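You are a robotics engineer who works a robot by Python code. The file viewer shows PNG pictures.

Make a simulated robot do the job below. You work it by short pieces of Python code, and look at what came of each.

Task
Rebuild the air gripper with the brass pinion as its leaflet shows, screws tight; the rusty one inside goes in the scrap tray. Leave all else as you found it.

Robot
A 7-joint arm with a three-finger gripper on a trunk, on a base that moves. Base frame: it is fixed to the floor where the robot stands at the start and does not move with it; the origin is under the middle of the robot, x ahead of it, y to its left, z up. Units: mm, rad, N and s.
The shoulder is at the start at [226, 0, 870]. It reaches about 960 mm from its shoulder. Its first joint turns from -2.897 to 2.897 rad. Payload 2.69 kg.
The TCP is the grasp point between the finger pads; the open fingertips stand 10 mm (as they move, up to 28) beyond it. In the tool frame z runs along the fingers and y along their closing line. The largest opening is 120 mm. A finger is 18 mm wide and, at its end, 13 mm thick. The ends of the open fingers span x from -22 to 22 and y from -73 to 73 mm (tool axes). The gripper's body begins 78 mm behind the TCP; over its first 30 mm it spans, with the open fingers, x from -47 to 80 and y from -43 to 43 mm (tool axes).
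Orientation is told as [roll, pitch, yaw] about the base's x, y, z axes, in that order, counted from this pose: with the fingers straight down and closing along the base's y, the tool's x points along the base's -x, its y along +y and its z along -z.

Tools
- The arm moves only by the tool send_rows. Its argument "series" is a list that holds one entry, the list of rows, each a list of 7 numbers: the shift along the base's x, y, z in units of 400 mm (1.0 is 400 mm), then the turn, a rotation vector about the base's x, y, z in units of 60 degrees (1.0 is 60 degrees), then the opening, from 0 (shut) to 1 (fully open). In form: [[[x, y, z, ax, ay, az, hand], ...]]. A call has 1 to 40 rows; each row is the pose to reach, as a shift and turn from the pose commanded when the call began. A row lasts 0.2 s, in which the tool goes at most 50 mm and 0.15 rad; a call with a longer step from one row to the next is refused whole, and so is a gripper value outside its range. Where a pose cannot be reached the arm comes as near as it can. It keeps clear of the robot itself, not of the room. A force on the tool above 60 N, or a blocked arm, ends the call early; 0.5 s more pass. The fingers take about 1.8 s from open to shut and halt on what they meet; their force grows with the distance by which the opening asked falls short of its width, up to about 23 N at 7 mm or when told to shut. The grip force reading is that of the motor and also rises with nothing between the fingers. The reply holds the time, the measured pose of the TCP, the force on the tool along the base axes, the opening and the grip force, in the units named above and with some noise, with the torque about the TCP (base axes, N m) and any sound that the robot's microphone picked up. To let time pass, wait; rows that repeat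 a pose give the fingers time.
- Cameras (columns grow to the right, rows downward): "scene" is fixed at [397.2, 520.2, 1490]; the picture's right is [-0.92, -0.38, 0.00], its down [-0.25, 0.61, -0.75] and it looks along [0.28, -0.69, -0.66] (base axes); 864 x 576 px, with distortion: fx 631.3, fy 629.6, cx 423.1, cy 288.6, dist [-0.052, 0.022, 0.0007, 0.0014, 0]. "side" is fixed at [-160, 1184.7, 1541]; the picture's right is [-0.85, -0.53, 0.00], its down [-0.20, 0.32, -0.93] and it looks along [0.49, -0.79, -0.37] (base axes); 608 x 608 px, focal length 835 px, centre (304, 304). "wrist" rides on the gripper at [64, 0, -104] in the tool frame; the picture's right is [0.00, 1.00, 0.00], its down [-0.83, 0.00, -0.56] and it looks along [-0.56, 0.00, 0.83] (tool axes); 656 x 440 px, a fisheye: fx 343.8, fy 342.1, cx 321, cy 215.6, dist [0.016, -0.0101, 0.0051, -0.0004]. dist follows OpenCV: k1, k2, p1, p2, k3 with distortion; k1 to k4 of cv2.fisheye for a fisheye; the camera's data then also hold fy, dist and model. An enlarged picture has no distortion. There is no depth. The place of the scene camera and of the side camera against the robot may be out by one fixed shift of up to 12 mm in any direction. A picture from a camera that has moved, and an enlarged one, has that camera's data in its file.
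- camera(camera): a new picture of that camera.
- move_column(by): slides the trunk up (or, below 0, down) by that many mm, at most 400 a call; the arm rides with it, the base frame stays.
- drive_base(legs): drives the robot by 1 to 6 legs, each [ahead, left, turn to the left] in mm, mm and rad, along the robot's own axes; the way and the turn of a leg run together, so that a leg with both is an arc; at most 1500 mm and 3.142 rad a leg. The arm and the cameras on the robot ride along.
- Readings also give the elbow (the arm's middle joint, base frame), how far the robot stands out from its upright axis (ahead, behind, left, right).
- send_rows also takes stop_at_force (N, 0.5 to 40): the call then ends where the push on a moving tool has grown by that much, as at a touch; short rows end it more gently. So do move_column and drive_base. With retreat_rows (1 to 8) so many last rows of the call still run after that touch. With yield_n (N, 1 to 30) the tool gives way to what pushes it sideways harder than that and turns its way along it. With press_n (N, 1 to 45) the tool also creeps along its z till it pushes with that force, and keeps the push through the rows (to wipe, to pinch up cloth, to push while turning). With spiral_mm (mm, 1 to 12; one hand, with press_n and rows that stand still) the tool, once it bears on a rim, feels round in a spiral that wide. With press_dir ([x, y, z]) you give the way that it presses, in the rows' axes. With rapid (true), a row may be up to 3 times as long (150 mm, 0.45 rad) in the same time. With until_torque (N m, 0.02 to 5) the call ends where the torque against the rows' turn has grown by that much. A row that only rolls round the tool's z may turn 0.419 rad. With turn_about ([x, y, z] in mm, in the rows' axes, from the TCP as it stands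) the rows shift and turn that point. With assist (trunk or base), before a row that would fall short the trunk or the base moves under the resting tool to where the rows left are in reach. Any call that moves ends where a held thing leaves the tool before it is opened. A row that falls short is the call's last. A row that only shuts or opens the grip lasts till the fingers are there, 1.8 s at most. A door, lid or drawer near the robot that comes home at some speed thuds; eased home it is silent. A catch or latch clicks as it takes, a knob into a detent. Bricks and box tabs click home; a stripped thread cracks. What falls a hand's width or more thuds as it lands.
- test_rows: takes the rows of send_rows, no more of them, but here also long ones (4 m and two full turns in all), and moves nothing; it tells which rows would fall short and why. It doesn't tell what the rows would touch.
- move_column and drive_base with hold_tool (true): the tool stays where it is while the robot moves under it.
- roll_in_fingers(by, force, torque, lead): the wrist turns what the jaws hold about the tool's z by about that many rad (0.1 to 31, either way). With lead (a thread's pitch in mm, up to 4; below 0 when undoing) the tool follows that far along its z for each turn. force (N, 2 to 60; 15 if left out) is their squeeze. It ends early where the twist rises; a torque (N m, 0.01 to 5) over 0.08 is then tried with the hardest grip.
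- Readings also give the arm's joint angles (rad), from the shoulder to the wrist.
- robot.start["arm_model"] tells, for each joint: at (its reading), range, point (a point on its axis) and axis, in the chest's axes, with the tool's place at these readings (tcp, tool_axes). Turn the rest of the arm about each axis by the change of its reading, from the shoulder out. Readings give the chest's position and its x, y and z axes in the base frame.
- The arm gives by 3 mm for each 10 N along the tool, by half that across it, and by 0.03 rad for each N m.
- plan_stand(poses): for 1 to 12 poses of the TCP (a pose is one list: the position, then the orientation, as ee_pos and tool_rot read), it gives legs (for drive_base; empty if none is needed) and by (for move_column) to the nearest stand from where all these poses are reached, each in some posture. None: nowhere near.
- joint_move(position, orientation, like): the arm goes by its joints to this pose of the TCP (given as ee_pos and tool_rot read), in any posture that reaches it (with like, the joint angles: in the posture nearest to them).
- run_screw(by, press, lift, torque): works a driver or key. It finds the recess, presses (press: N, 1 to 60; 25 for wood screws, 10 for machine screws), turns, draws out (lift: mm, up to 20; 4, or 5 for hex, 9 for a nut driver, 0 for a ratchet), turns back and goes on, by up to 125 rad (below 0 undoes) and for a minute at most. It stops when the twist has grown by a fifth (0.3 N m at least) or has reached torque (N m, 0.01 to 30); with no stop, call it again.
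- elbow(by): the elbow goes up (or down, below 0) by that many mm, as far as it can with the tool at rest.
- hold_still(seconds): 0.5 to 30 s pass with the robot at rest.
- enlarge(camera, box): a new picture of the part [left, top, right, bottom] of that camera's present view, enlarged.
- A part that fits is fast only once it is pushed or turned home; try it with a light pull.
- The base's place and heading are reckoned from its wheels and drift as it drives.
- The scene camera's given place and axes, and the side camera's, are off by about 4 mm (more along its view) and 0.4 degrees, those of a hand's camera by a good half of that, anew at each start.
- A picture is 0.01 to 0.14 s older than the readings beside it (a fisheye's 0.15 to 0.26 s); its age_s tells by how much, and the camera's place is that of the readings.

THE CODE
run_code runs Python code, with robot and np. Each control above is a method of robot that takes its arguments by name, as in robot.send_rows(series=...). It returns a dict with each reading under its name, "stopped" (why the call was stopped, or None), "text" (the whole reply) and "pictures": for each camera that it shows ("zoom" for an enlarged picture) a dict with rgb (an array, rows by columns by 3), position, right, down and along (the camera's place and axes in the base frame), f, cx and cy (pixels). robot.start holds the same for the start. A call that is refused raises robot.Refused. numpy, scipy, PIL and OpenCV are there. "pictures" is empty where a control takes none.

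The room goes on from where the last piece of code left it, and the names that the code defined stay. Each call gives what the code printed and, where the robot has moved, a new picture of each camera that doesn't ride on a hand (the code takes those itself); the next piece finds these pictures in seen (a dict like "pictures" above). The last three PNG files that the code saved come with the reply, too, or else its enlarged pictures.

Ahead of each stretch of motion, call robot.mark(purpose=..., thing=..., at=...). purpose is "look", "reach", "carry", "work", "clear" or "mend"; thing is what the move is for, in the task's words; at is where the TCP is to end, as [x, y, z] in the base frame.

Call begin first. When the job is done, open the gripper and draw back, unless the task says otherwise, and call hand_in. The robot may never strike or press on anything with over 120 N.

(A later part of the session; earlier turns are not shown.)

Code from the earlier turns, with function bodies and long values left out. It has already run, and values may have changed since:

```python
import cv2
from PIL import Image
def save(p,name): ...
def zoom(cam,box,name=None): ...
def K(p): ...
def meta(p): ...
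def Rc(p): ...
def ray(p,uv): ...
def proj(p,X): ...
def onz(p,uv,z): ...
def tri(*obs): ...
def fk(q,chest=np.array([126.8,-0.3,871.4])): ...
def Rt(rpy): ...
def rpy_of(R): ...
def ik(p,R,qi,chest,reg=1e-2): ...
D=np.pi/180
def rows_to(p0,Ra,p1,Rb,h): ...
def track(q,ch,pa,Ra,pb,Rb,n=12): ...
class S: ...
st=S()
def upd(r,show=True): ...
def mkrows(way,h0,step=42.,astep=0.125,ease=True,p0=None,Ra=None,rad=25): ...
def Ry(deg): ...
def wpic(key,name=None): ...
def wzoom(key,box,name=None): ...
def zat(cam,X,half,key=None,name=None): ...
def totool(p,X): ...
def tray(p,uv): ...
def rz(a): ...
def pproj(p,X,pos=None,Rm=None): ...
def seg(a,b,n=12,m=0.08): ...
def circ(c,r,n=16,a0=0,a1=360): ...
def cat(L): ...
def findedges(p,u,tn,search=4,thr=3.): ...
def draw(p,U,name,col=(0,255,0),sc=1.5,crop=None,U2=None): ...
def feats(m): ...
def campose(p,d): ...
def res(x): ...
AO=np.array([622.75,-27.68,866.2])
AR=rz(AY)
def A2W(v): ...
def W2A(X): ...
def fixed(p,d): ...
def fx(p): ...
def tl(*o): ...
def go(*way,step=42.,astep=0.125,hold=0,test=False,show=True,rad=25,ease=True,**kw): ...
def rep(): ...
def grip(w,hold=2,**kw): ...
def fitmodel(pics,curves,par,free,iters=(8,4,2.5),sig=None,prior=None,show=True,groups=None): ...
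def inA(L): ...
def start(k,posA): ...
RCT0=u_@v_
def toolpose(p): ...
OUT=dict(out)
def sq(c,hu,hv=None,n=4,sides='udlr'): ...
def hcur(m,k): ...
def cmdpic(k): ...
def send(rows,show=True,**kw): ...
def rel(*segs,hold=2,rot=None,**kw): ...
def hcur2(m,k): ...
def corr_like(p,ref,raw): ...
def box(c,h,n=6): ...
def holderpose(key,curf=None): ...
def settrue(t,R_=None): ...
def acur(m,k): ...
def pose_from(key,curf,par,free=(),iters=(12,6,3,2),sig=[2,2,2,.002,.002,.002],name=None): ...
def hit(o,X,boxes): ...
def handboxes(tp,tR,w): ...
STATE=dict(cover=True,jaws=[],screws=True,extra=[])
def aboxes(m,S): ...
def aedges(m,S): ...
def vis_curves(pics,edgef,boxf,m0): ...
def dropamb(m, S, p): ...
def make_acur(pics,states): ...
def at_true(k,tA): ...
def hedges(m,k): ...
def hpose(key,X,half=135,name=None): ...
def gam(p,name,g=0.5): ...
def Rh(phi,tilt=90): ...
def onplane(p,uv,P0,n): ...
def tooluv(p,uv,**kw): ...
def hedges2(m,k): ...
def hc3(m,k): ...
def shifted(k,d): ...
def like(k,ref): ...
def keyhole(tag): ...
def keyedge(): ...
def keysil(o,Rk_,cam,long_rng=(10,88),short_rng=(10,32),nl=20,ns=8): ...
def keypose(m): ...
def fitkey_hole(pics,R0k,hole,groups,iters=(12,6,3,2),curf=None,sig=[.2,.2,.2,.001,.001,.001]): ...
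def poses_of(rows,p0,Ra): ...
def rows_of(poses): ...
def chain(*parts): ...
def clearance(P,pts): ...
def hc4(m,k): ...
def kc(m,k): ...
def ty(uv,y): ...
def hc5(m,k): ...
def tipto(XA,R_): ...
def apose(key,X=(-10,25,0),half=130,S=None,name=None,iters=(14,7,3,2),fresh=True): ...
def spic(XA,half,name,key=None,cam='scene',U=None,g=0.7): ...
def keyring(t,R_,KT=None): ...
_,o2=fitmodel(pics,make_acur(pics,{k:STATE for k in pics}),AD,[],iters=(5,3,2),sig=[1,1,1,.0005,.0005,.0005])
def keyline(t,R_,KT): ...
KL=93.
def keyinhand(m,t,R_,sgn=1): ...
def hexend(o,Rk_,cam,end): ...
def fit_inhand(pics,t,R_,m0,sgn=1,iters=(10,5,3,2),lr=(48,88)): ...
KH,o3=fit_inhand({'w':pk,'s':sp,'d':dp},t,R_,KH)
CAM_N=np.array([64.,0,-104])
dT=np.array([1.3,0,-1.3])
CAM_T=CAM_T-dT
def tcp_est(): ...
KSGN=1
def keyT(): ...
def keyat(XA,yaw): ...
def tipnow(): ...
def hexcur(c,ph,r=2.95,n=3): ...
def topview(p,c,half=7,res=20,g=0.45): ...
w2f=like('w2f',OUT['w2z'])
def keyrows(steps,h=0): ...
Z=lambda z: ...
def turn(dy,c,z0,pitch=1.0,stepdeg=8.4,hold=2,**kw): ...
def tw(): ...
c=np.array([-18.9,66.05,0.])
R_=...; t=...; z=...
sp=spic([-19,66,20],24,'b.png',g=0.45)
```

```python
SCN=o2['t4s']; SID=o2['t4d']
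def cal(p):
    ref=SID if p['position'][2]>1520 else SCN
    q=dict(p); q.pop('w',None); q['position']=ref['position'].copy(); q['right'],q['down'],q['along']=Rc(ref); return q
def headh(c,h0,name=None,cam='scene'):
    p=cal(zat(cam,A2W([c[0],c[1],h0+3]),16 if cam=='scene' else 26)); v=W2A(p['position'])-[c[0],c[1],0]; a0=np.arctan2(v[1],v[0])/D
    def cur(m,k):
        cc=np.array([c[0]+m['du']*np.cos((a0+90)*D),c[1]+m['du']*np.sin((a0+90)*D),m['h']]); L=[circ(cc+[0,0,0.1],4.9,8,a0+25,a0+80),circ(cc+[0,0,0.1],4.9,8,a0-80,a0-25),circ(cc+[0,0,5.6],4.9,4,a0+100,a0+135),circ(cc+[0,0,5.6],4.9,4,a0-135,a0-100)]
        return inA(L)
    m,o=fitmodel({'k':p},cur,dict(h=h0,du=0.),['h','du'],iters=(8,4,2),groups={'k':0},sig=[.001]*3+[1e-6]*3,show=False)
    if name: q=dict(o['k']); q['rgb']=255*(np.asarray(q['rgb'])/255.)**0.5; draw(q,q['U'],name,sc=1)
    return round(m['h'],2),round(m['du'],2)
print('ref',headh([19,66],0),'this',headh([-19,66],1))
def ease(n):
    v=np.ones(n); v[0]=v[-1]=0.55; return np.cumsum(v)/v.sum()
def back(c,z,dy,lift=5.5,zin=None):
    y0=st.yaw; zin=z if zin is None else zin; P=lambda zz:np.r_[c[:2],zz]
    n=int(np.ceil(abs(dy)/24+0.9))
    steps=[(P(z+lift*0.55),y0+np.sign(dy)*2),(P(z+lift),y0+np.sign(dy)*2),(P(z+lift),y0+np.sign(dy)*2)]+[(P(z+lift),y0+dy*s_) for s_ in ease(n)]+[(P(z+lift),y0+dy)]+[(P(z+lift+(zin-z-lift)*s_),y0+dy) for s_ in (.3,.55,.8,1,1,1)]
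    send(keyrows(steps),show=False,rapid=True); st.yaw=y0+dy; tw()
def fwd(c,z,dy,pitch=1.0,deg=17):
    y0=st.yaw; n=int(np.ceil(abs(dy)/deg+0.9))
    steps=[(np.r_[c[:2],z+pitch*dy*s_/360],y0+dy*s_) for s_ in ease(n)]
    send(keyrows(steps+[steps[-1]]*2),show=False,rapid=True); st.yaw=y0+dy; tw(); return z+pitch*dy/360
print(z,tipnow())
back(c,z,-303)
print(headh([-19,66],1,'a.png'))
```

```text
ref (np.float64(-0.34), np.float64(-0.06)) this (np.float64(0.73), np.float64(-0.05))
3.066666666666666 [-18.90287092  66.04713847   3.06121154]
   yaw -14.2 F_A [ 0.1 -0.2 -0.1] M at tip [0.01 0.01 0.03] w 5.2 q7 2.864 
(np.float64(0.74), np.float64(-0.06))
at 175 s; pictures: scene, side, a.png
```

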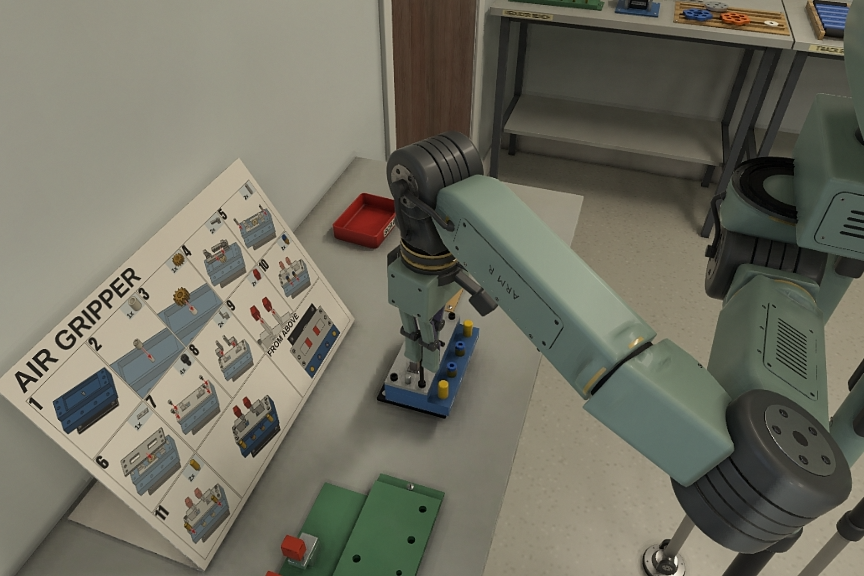

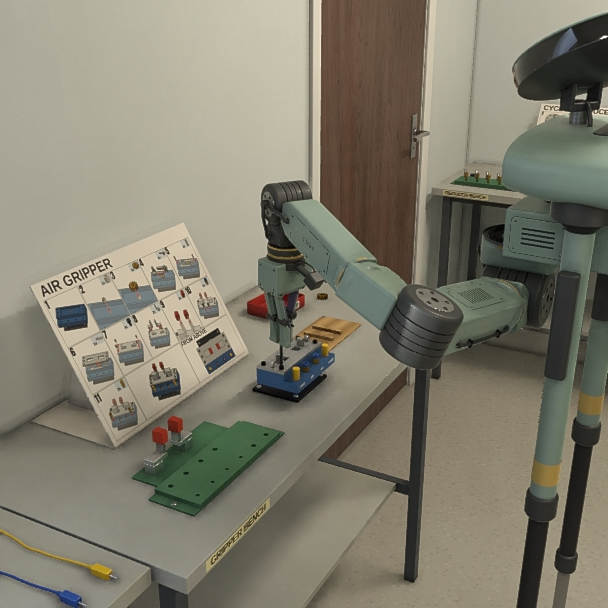

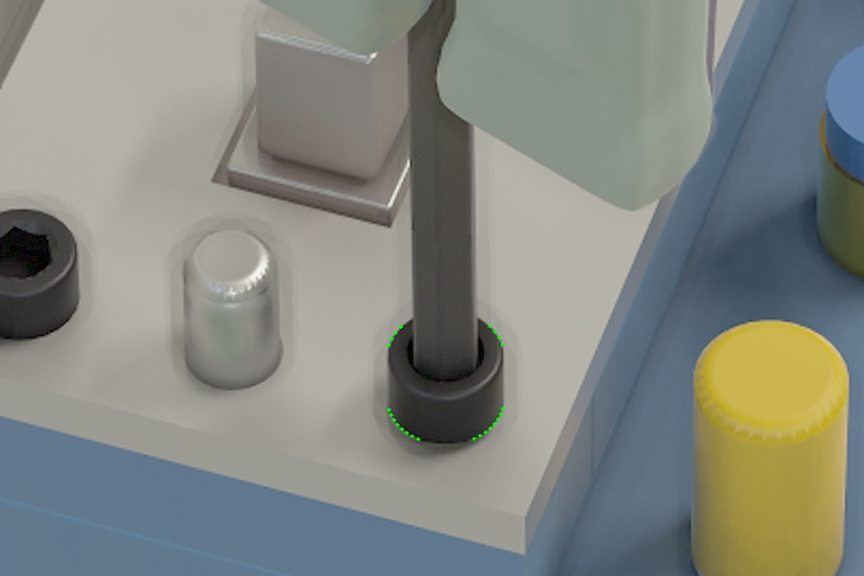

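```python
h=0.74; H0=-0.34
def sounds():
    return [l for l in st.r['text'].split('\n') if not l.startswith(('time_s','ee_pos','tool_rot','force:','moment','gripper_width','grip_force','joint angles','elbow','trunk travel','robot x','stands out','chest','mean force','joints allow'))]
for i in range(4):
    z=fwd(c,z,303); s_=sounds(); hn,du=headh([-19,66],h+0.6,'a.png'); print('stroke',i,'head',round(hn-H0,2),'du',du,s_)
    rose=hn-h; h=hn
    if rose<0.6 or np.linalg.norm(st.F)>5 or s_ or i==3: break
    back(c,z,-303)
    if np.linalg.norm(st.r['mean force'])>4: break
print(z,st.yaw)
```

```text
yaw 288.8 F_A [0.3 0.8 0.5] M at tip [-0.07 -0.03 -0.01] w 5.2 q7 -2.318 
stroke 0 head 1.92 du -0.06 []
   yaw -14.2 F_A [0.4 0.2 0.7] M at tip [ 0.   -0.01  0.01] w 5.2 q7 2.873 
   yaw 288.8 F_A [-0.4 -0.2 -0.1] M at tip [-0.   -0.   -0.02] w 5.2 q7 -2.325 
stroke 1 head 2.73 du -0.06 []
   yaw -14.2 F_A [0.2 0.3 0.4] M at tip [-0.04 -0.01 -0.  ] w 5.2 q7 2.873 
   yaw 288.8 F_A [-0.1 -0.1 -0.1] M at tip [ 0.    0.03 -0.01] w 5.2 q7 -2.297 
stroke 2 head 3.57 du -0.06 []
   yaw -14.2 F_A [0.  0.3 0.9] M at tip [-0.04 -0.03  0.01] w 5.2 q7 2.868 
   yaw 288.8 F_A [ 0.4 -0.2  0.4] M at tip [-0.02  0.01 -0.  ] w 5.2 q7 -2.309 
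stroke 3 head 4.02 du 0.34 []
6.433333333333333 288.8
at 206 s; pictures: scene, side, a.png
```

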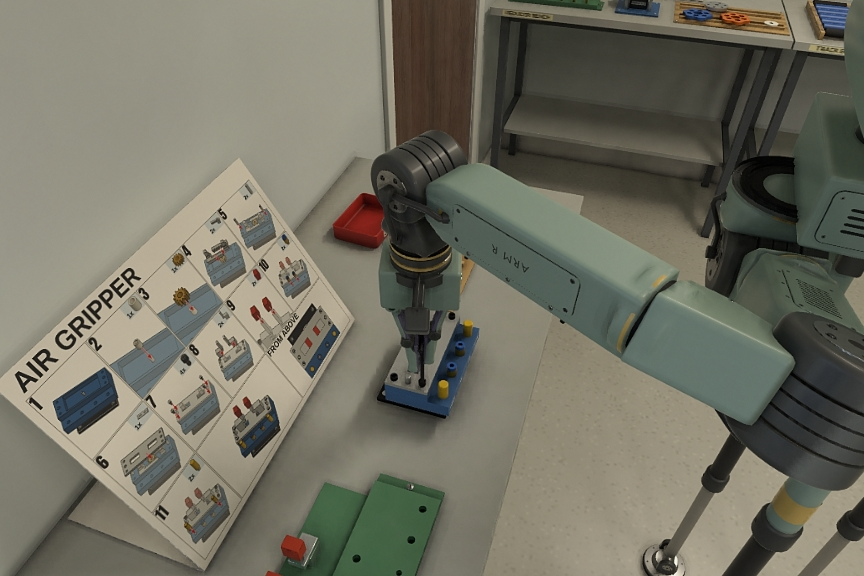

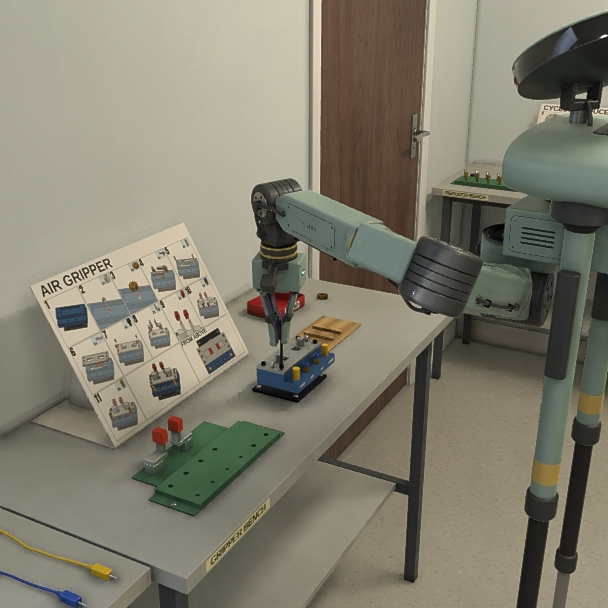

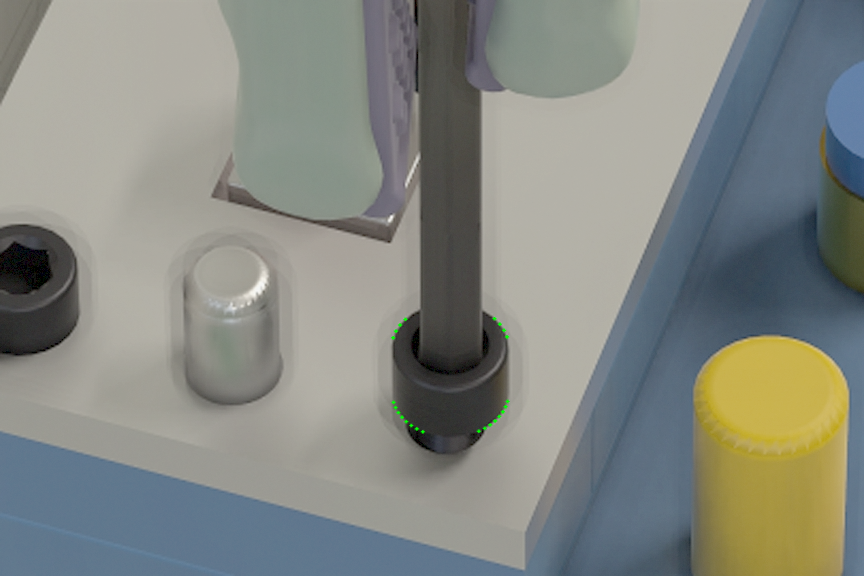

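```python
def hop(c0,z0,c1,yaw1,z1=7.8,zt=19.):
    y0=st.yaw; dy=yaw1-y0; c0=np.array(c0[:2],float); c1=np.array(c1[:2],float)
    n=max(int(np.ceil(abs(dy)/23+0.9)),int(np.linalg.norm(c1-c0)/15)+3)
    steps=[(np.r_[c0,z0+3],y0+np.sign(dy)*2),(np.r_[c0,z0+7],y0+np.sign(dy)*2),(np.r_[c0,zt],y0+np.sign(dy)*4)]
    for s_ in ease(n):
        f=np.clip((s_-0.05)/0.8,0,1); f=f*f*(3-2*f); steps.append((np.r_[c0+(c1-c0)*f,zt],y0+dy*s_))
    steps+=[(np.r_[c1,zt+(z1-zt)*s_],yaw1) for s_ in (.3,.6,.85,1,1,1)]
    send(keyrows(steps),show=False,rapid=True); st.yaw=yaw1
def locate(key,c,name=None):
    t,R_=apose(key,X=(-12,np.sign(c[1])*42,0),half=140,name=name); settrue(t,R_); print('   tip',tipnow().round(2),'q7',st.q[6])
STATE['screws']=10.3
robot.mark(purpose='carry',thing='hex key to the far-left cover screw',at=list(keyat([19,66,7.8],3.6)[0]))
hop(c,z,[19,66],3.6); locate('u1',[19,66],'a.png')
sp=spic([0,66,10],22,'b.png',g=0.45,U=keyring(st.cp,st.cR,keyT()[0]))
```

```text
u1 n 168 / 196 med px 0.16 corr [-0.004  -0.0704  0.2514  0.0035  0.0003  0.001 ]
TRUE [11.94 65.63 86.53] [-0.09 -2.35  3.99]
   tip [19.46 65.71  8.1 ] q7 2.58
at 211 s; pictures: scene, side, a.png, b.png
```

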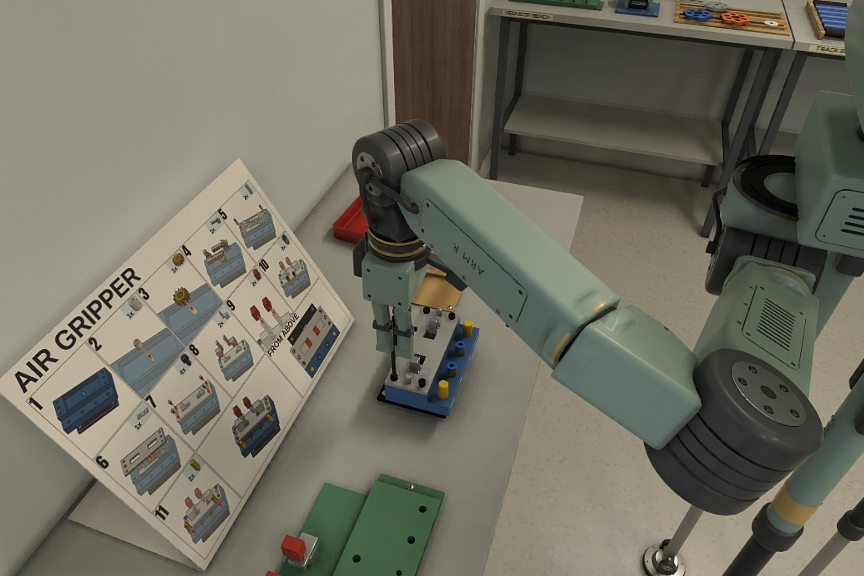

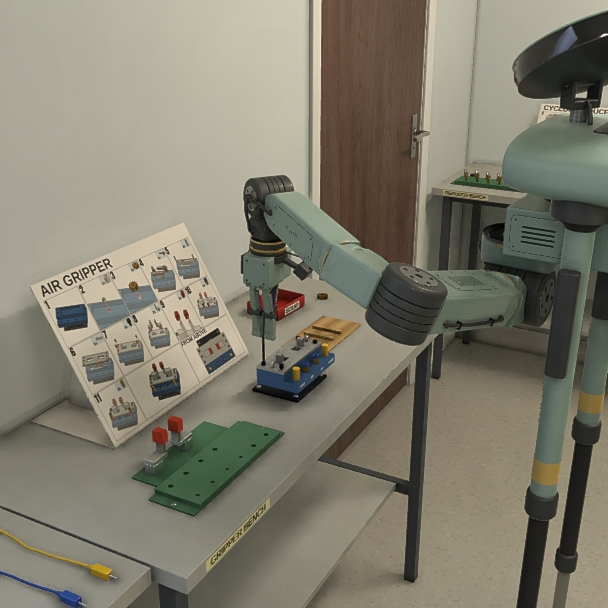

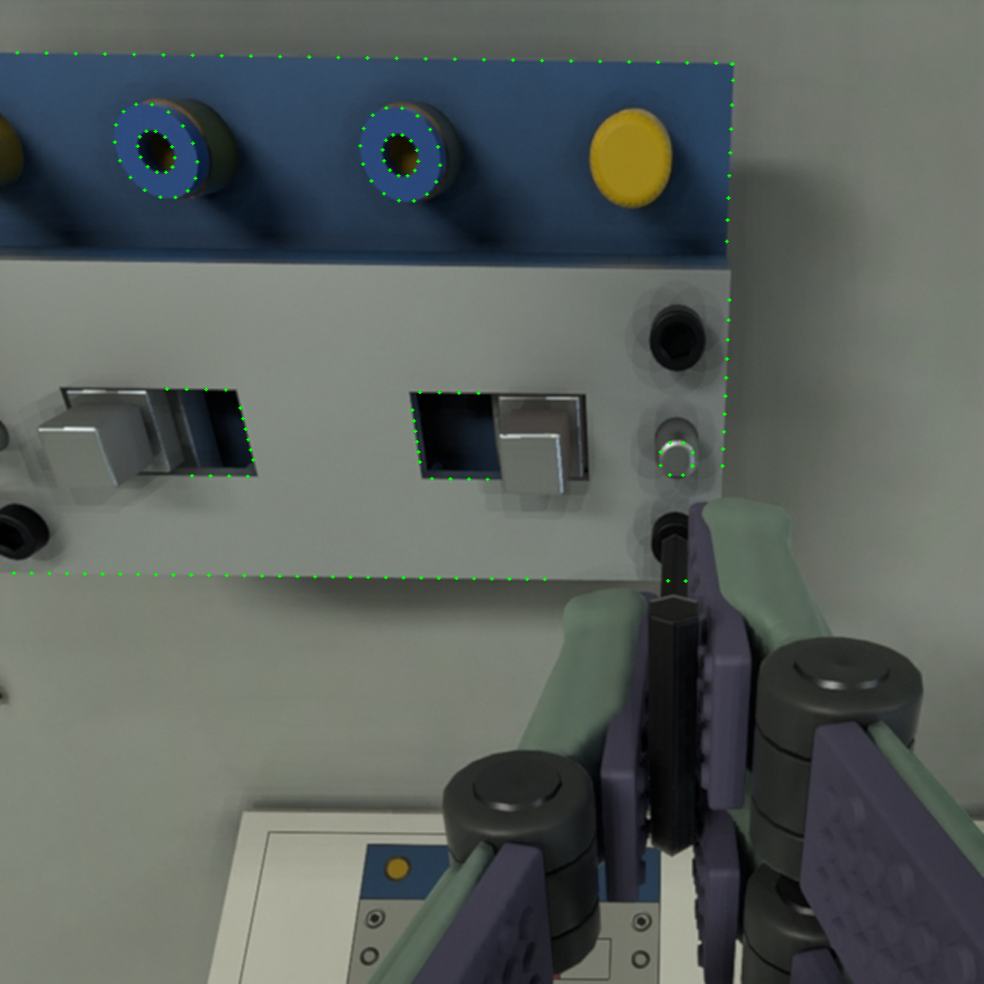

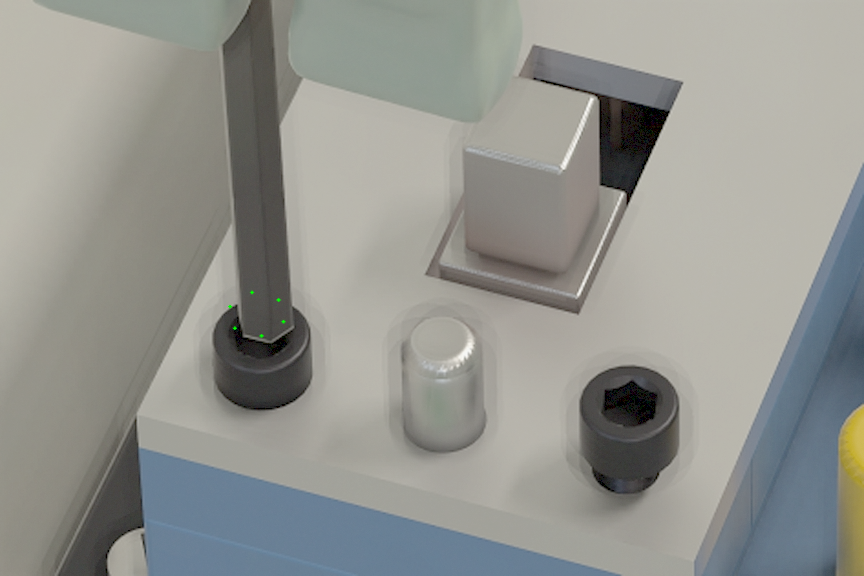

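```python
def refit(tip_visible=True,lr=(58,88),cams=('scene','side'),name=None,iters=(14,7,3,2)):
    global KH
    t,R_=st.cp,st.cR; tipw=t+R_@keyT()[0]
    pk=dict(zat('wrist',t+R_@np.array([8*KSGN,0,20]),50)); pk['position']=t+R_@CAM_T; pk['right'],pk['down'],pk['along']=(R_@RCT0).T
    pics={'w':pk}
    for cam in cams: pics[cam]=cal(zat(cam,tipw+[0,0,20],24 if cam=='scene' else 32))
    m0=dict(KH); o0,Rk0=keyinhand(m0,t,R_,KSGN); V={}
    def raw(m,k):
        o,Rk_=keyinhand(m,t,R_,KSGN); camk=o+Rk_@(Rk0.T@(pics[k]['position']-o0))
        if k=='w': L=([hexend(o,Rk_,camk,'short')] if KSGN>0 else [keysil(o,Rk_,camk,long_rng=(60,85),ns=0,nl=8)])
        else: L=[keysil(o,Rk_,camk,long_rng=lr,ns=0,nl=12)]
        if tip_visible: L.append(hexend(o,Rk_,camk,'tip'))
        return cat(L)
    for k in pics: V[k]=~hit(pics[k]['position'],raw(m0,k)[0],handboxes(t,R_,5.2)) if k!='w' else np.ones(len(raw(m0,k)[0]),bool)
    m,out=fitmodel(pics,lambda m,k:tuple(a_[V[k]] for a_ in raw(m,k)),m0,['kx','ky','kz','ka','kb'],iters=iters,groups={k:(0 if k=='w' else -1) for k in pics},sig=[.01,.01,.01,1e-5,1e-5,1e-5],prior={'ky':(0,.1),'kb':(0,.003),'kx':(m0['kx'],.5),'kz':(m0['kz'],.5)},show=False)
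    old=keyT()[0]; KH=m; print('   key corner',np.round([m['kx'],m['ky'],m['kz']],2),'angle',round(m['ka']/D,2),round(m['kb']/D,2),'tip',keyT()[0].round(2),'moved',(keyT()[0]-old).round(2),'tipA',tipnow().round(2))
    if name:
        ims=[]
        for k in out:
            q=dict(out[k]); q['rgb']=255*(np.asarray(q['rgb'])/255.)**0.5; draw(q,q['U'],'tmp.jpg',sc=1); im=np.asarray(Image.open('tmp.jpg')); H_,W_=im.shape[:2]; ims.append(im[H_//2-288:H_//2+288,W_//2-230:W_//2+230])
        Image.fromarray(np.hstack(ims)).save(name)
refit(name='a.png')
```

```text
key corner [-8.040e+00  1.000e-02 -1.372e+01] angle 2.89 -0.25 tip [-3.35  0.42 79.16] moved [0.95 0.26 0.48] tipA [18.53 65.97  7.57]
at 211 s; pictures: a.png
```

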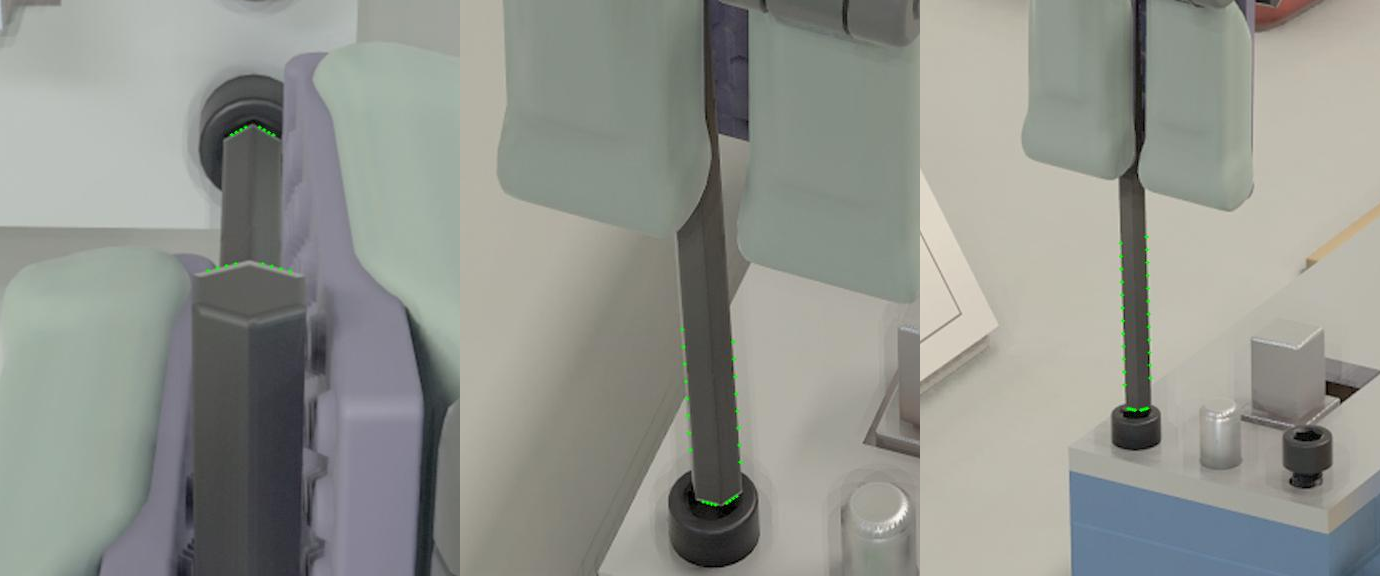

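```python
def seat(c,yaw,ztop=7.3,zend=0.5,force=4):
    z0=tipnow()[2]; zs=np.arange(min(ztop,z0-0.2),zend,-0.75)
    r=send(keyrows([(np.r_[c[:2],zs[0]],yaw)]+[(np.r_[c[:2],z_],yaw) for z_ in zs]),stop_at_force=force,show=False); st.yaw=yaw; tw()
robot.mark(purpose='work',thing='undo the far-left cover screw',at=list(keyat([19,66,2.3],3.6)[0]))
c=np.array([19,66,0.]); seat(c,3.6); locate('u2',c); z=tipnow()[2]-0.9
Tq=[]
for i in range(12):
    rows=keyrows([(np.r_[c[:2],z],st.yaw+1.5),(np.r_[c[:2],z],st.yaw+3)]); send(rows+[rows[-1]],show=False); st.yaw+=3; tw(); print('      real yaw',round(rpy_of(st.R)[2]/D,1),sounds())
    Tq.append(-st.M[2])
    if max(Tq)>0.12 and Tq[-1]<0.5*max(Tq): break
    if st.w>9: break
sp=spic([19,66,20],24,'b.png',g=0.45)
```

```text
yaw 3.6 F_A [0.2 1.3 0.7] M at tip [-0.06 -0.03  0.  ] w 5.2 q7 2.585 stopped in row 11: the force on the tool changed by as much as was asked; the commanded pose now lies on the row's line, as far along as the tool got
u2 n 165 / 196 med px 0.17 corr [-4.240e-02 -4.958e-01  9.579e-01  1.600e-03 -1.000e-04  2.400e-03]
TRUE [11.32 65.78 80.6 ] [ 0.02 -2.89  3.49]
   tip [18.65 66.21  1.71] q7 2.585
   yaw 6.6 F_A [-0.7  1.5  3.3] M at tip [-0.04 -0.01 -0.01] w 5.2 q7 2.532 
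      real yaw 6.8 []
   yaw 9.6 F_A [0.2 0.3 3.1] M at tip [ 0.01 -0.03 -0.04] w 5.2 q7 2.482 
      real yaw 9.6 []
   yaw 12.6 F_A [0.7 0.7 2.4] M at tip [-0.02  0.01 -0.  ] w 5.2 q7 2.429 
      real yaw 12.6 []
   yaw 15.6 F_A [-0.  -0.6  2.8] M at tip [ 0.07 -0.01 -0.01] w 5.2 q7 2.381 
      real yaw 15.4 []
   yaw 18.6 F_A [-0.5  1.2  3.3] M at tip [-0.04  0.01 -0.04] w 5.2 q7 2.327 
      real yaw 18.7 []
   yaw 21.6 F_A [-0.1  0.2  3.4] M at tip [0.03 0.03 0.01] w 5.2 q7 2.267 
      real yaw 21.7 []
   yaw 24.6 F_A [-0.2  0.6  3.4] M at tip [-0.03 -0.03 -0.03] w 5.2 q7 2.213 
      real yaw 24.8 []
   yaw 27.6 F_A [-0.2  0.3  2.5] M at tip [-0.04 -0.06 -0.05] w 5.2 q7 2.166 
      real yaw 27.4 []
   yaw 30.6 F_A [-0.2 -0.8  2.3] M at tip [ 0.   -0.05  0.  ] w 5.2 q7 2.117 
      real yaw 30.4 []
   yaw 33.6 F_A [ 0.4 -0.6  2.7] M at tip [-0.    0.02 -0.  ] w 5.2 q7 2.058 
      real yaw 33.7 []
   yaw 36.6 F_A [-0.9  0.4  3.4] M at tip [-0.05 -0.12 -0.02] w 5.2 q7 2.007 
      real yaw 36.7 []
   yaw 39.6 F_A [0.  0.  3.9] M at tip [-0.01 -0.02  0.01] w 5.2 q7 1.955 
      real yaw 39.7 []
at 224 s; pictures: scene, side, b.png
```

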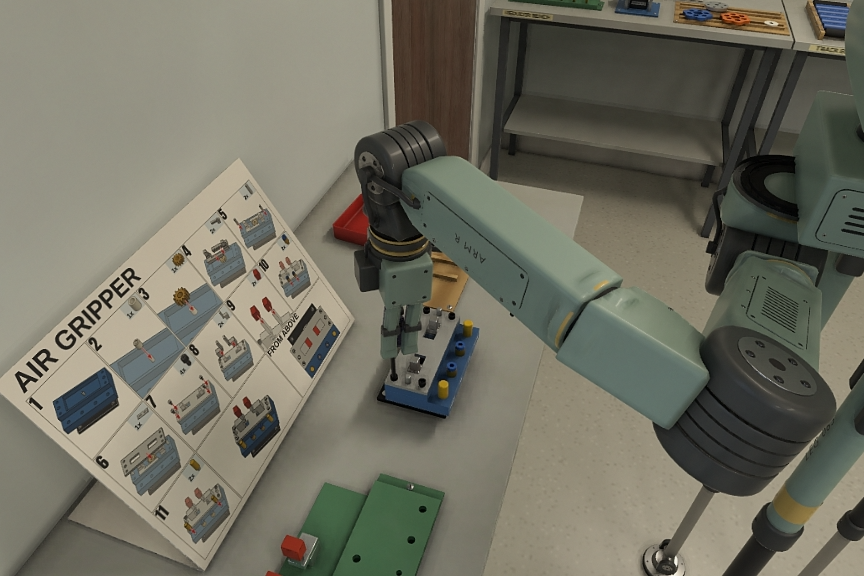

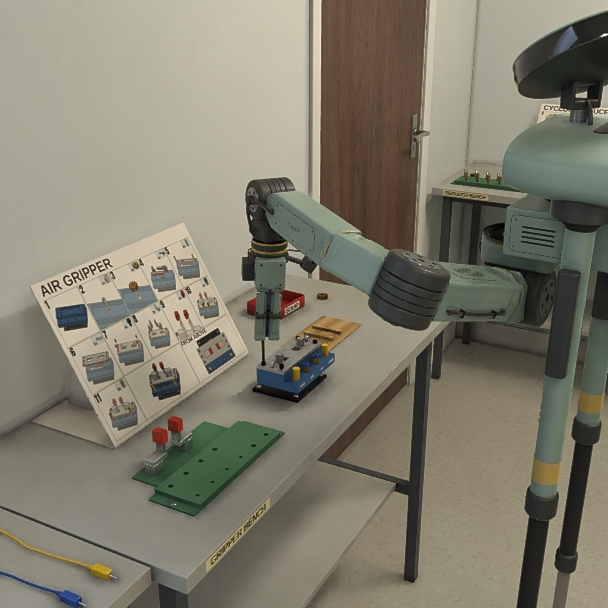

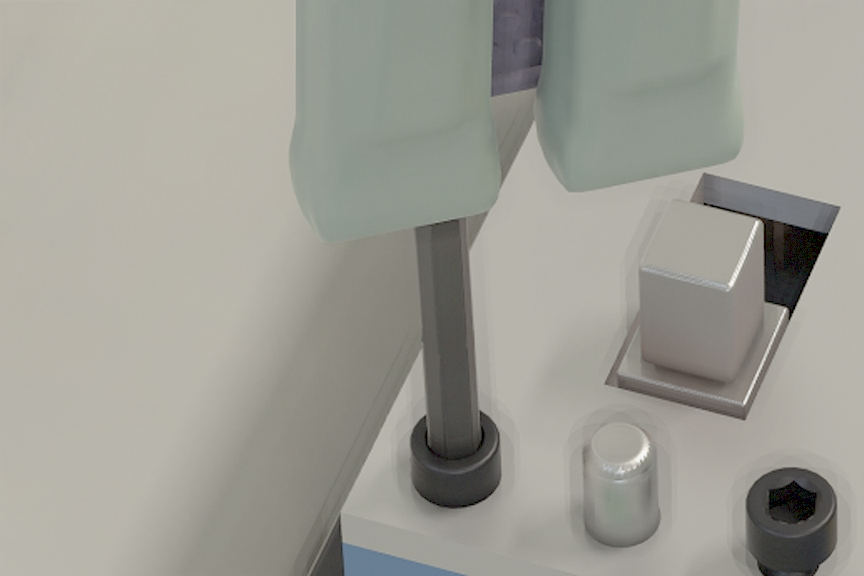

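```python
gam(zat('wrist',A2W([19,66,6]),14),'c.png',0.4)
z+=0.5
rows=turn(306.6-st.yaw,c,z); r=send(rows,show=False,until_torque=0.15); print(r['stopped'],sounds())
if not r['stopped']: z+=(306.6-st.yaw)/360; st.yaw=306.6
tw(); print(rpy_of(st.R)/D); print('head',headh([19,66],0.4,'a.png'))
```

```text
None []
   yaw 306.6 F_A [ 1.4 -0.2  2.6] M at tip [0.04 0.   0.  ] w 5.2 q7 -2.595 
[ -0.05729578  -2.97938053 -53.28507495]
head (np.float64(0.41), np.float64(-0.06))
at 231 s; pictures: scene, side, c.png, a.png
```

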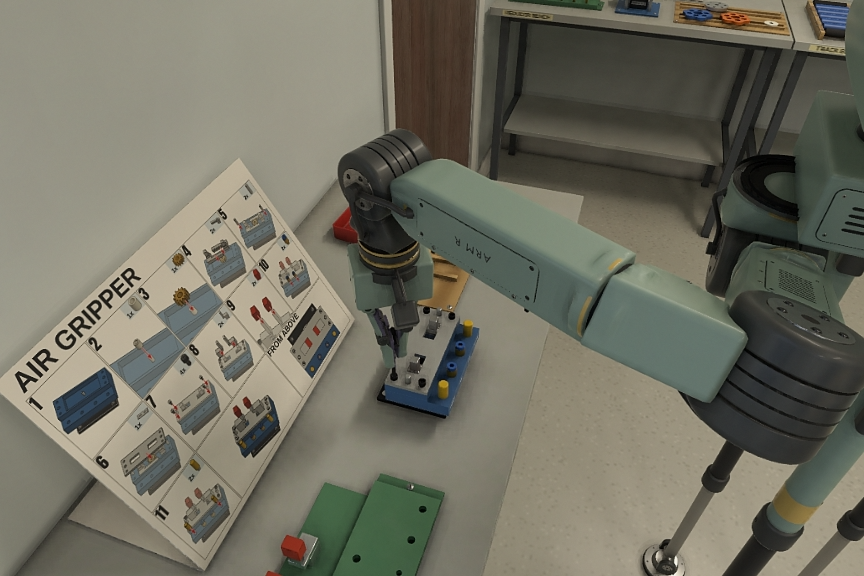

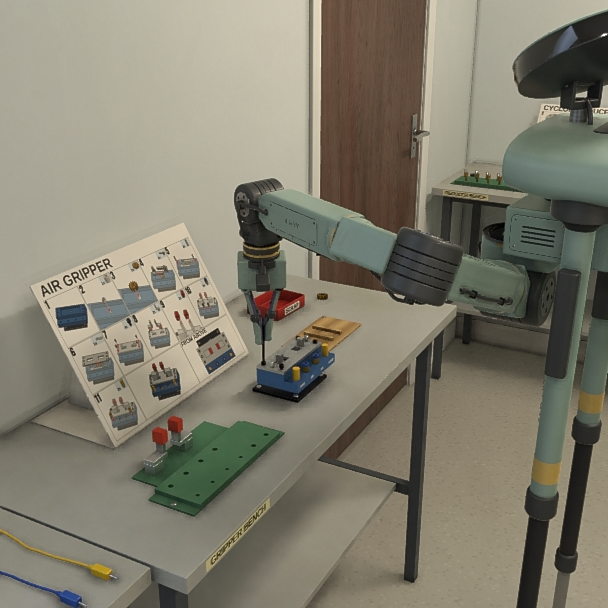

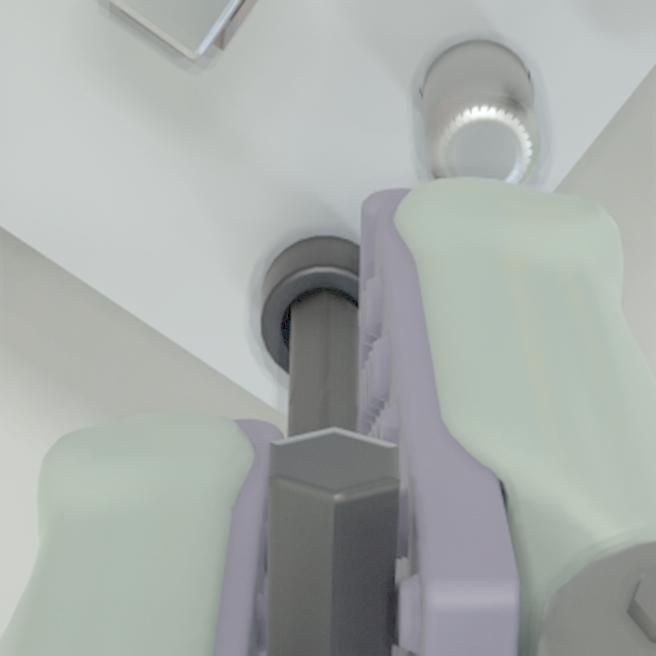

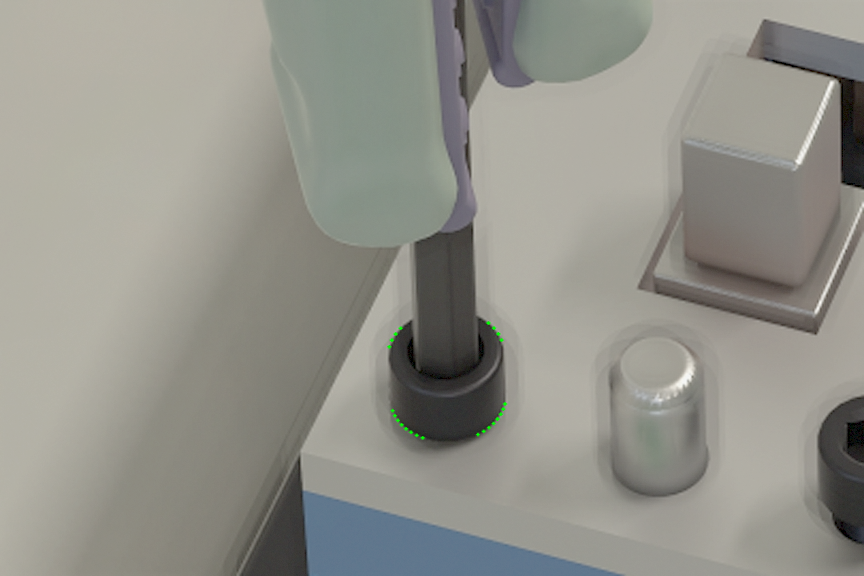

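```python
def unscrew(c,z,h,n,cam='scene',H0=-0.34,last=303):
    for i in range(n):
        back(c,z,-303)
        if np.linalg.norm(st.r['mean force'])>5: print('not seated'); break
        z=fwd(c,z,last if i==n-1 else 303); s_=sounds(); hn,du=headh(c,h+0.7,'a.png',cam); print('stroke',i,'head',round(hn-H0,2),'du',du,s_)
        rose=hn-h; h=hn
        if rose<0.55 or np.linalg.norm(st.F)>6 or s_: break
    return z,h
z,h=unscrew(c,z+0.3,0.41,4,last=318)
```

```text
yaw 3.6 F_A [-0.1  0.3 -0.5] M at tip [ 0.04 -0.    0.01] w 5.2 q7 2.592 
   yaw 306.6 F_A [1.  0.5 0.3] M at tip [-0.01  0.05  0.  ] w 5.2 q7 -2.59 
stroke 0 head 1.59 du -0.06 []
   yaw 3.6 F_A [ 0.4 -0.2  0.4] M at tip [0.02 0.02 0.01] w 5.2 q7 2.588 
   yaw 306.6 F_A [1.4 0.2 0.7] M at tip [0.   0.05 0.03] w 5.2 q7 -2.594 
stroke 1 head 2.41 du -0.07 []
   yaw 3.6 F_A [-0.2  0.1  0.2] M at tip [ 0.   -0.01 -0.  ] w 5.2 q7 2.581 
   yaw 306.6 F_A [0.7 0.1 0.4] M at tip [-0.   -0.03 -0.01] w 5.2 q7 -2.588 
stroke 2 head 3.27 du -0.06 []
   yaw 3.6 F_A [-0.4  0.4  1.4] M at tip [ 0.02 -0.01  0.02] w 5.2 q7 2.583 
   yaw 321.6 F_A [0.6 0.2 0.3] M at tip [-0.03  0.03 -0.03] w 5.2 q7 -2.869 
stroke 3 head 3.59 du 0.16 []
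at 268 s; pictures: scene, side, a.png
```

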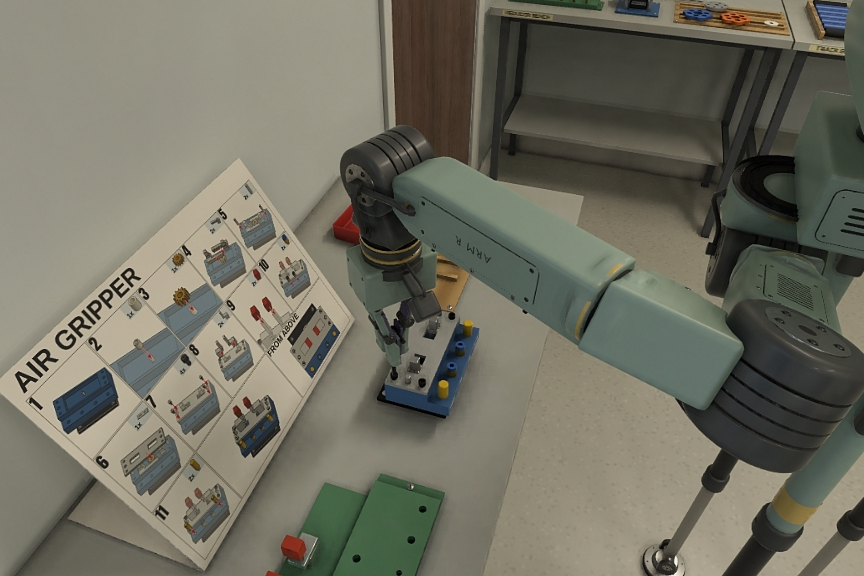

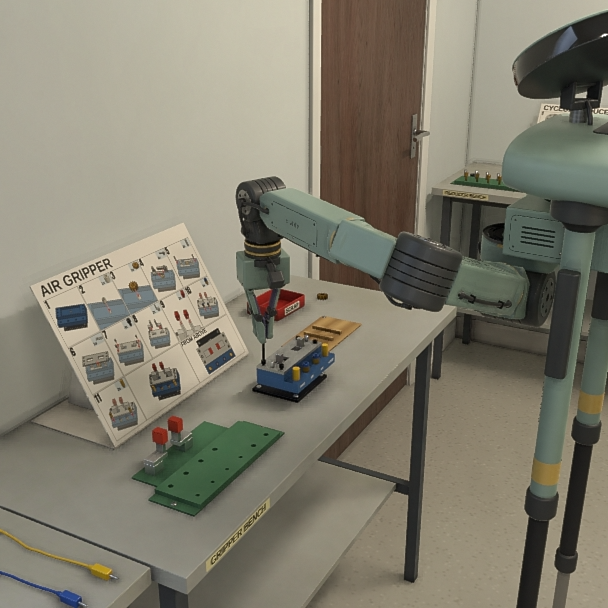

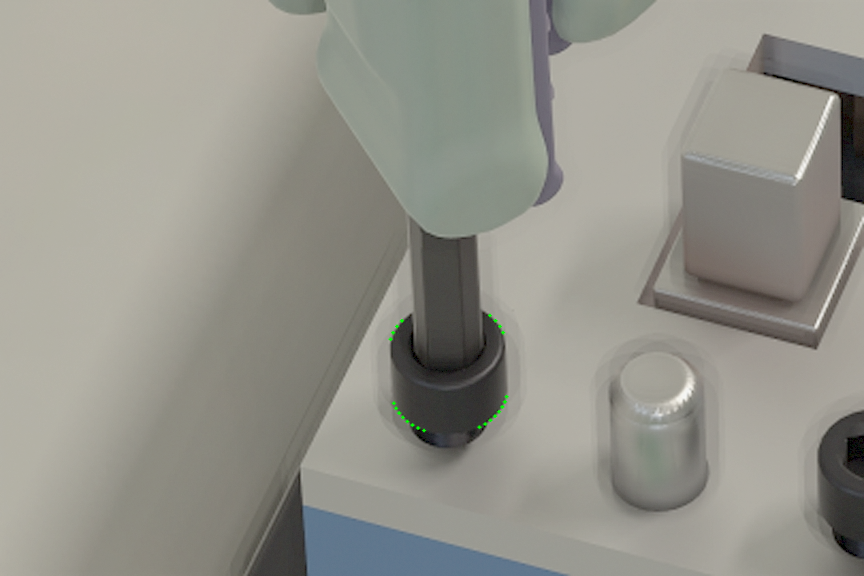

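```python
robot.mark(purpose='carry',thing='hex key to the far-right cover screw',at=list(keyat([19,-66,7.8],3.6)[0]))
hop(c,z,[19,-66],3.6); c=np.array([19,-66,0.]); locate('u3',c); refit(name='a.png')
print('free heads',headh([-19,66],3.6),headh([19,66],3.6),'tight',headh([-19,-66],-0.3),headh([19,-66],-0.3))
sp=spic([0,66,10],22,'b.png',g=0.45)
```

```text
u3 n 160 / 194 med px 0.17 corr [ 0.0199  0.5034 -0.2295  0.0012  0.0007  0.002 ]
TRUE [ 11.51 -65.89  86.33] [-0.51 -2.75  3.75]
   tip [ 18.66 -66.16   7.42] q7 2.229
   key corner [ -7.54   0.12 -14.12] angle 2.57 -0.26 tip [-3.37  0.55 78.79] moved [-0.03  0.13 -0.37] tipA [ 18.67 -66.02   7.79]
free heads (np.float64(3.66), np.float64(0.28)) (np.float64(3.68), np.float64(0.29)) tight (np.float64(-0.19), np.float64(-0.08)) (np.float64(-0.24), np.float64(-0.09))
at 273 s; pictures: scene, side, a.png, b.png
```

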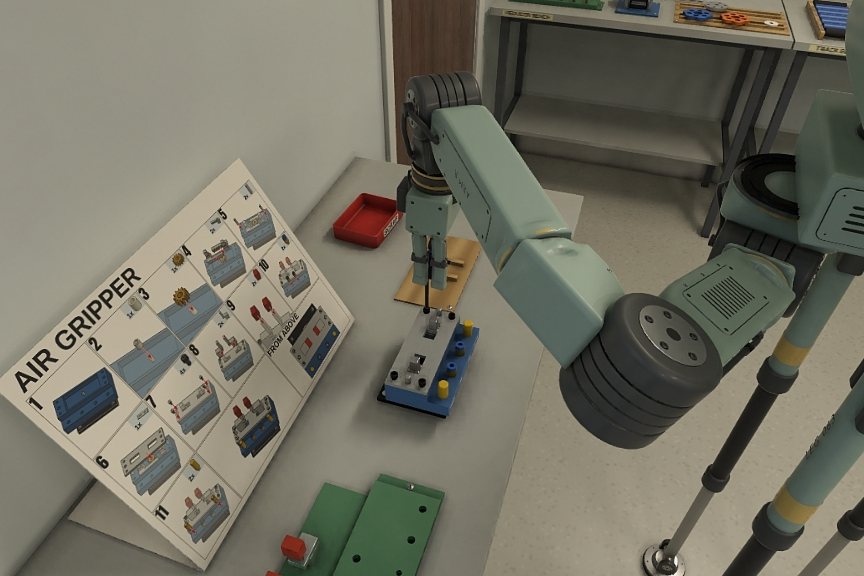

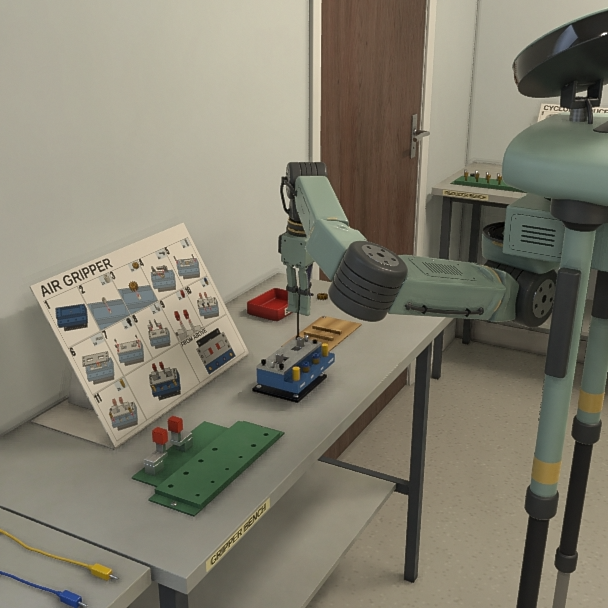

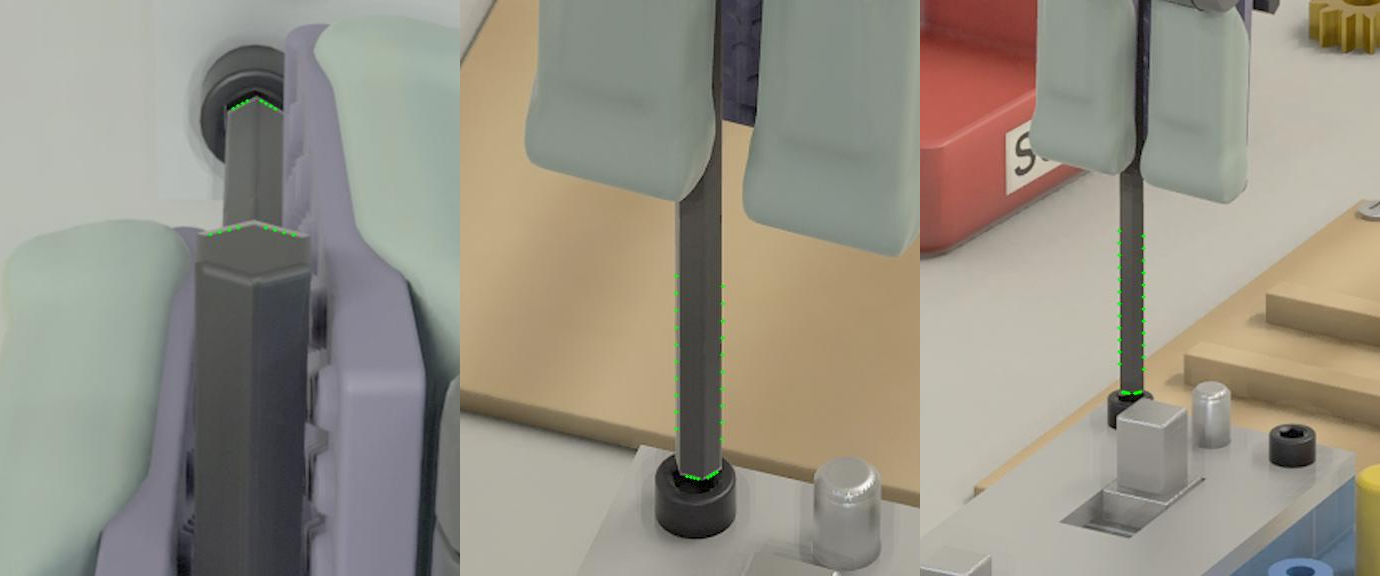

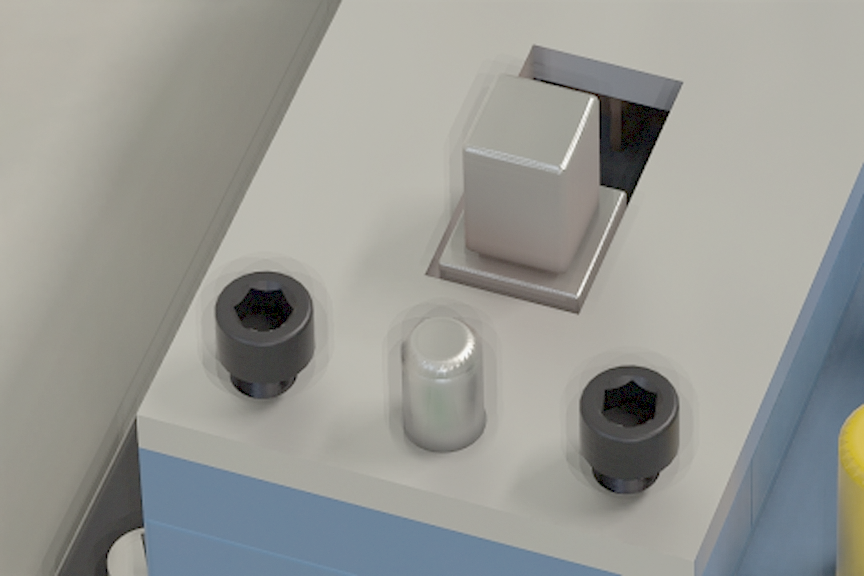

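```python
robot.mark(purpose='work',thing='undo the far-right cover screw',at=list(keyat([19,-66,2.3],3.6)[0]))
seat(c,3.6); locate('u4',c); z=tipnow()[2]-0.5
def resync():
    """after a torque stop: take the commanded yaw from the readings"""
    y=rpy_of(st.R@keyT()[1])[2]/D; st.yaw=y+360*round((st.yaw-y)/360)
y0=st.yaw; cp0,cR0=st.cp.copy(),st.cR.copy()
rows=turn(60,c,z,stepdeg=4); r=send(rows,show=False,until_torque=0.07); print(r['stopped'],sounds())
if r['stopped']: resync()
else: st.yaw+=60; z+=1/6
tw()
```

```text
yaw 3.6 F_A [0.3 1.1 2.5] M at tip [-0.08 -0.03 -0.03] w 5.2 q7 2.229 
u4 n 160 / 192 med px 0.17 corr [ 3.6440e-01 -1.1470e-01  1.7718e+00  1.0000e-03 -1.2000e-03  9.0000e-04]
TRUE [ 12.14 -66.33  80.67] [-0.3  -2.74  3.45]
   tip [ 19.28 -66.21   2.13] q7 2.229
None []
   yaw 63.6 F_A [-0.1  0.3  4.9] M at tip [ 0.02 -0.03 -0.01] w 5.2 q7 1.19
at 279 s; pictures: scene, side, 508_zoom.png
```

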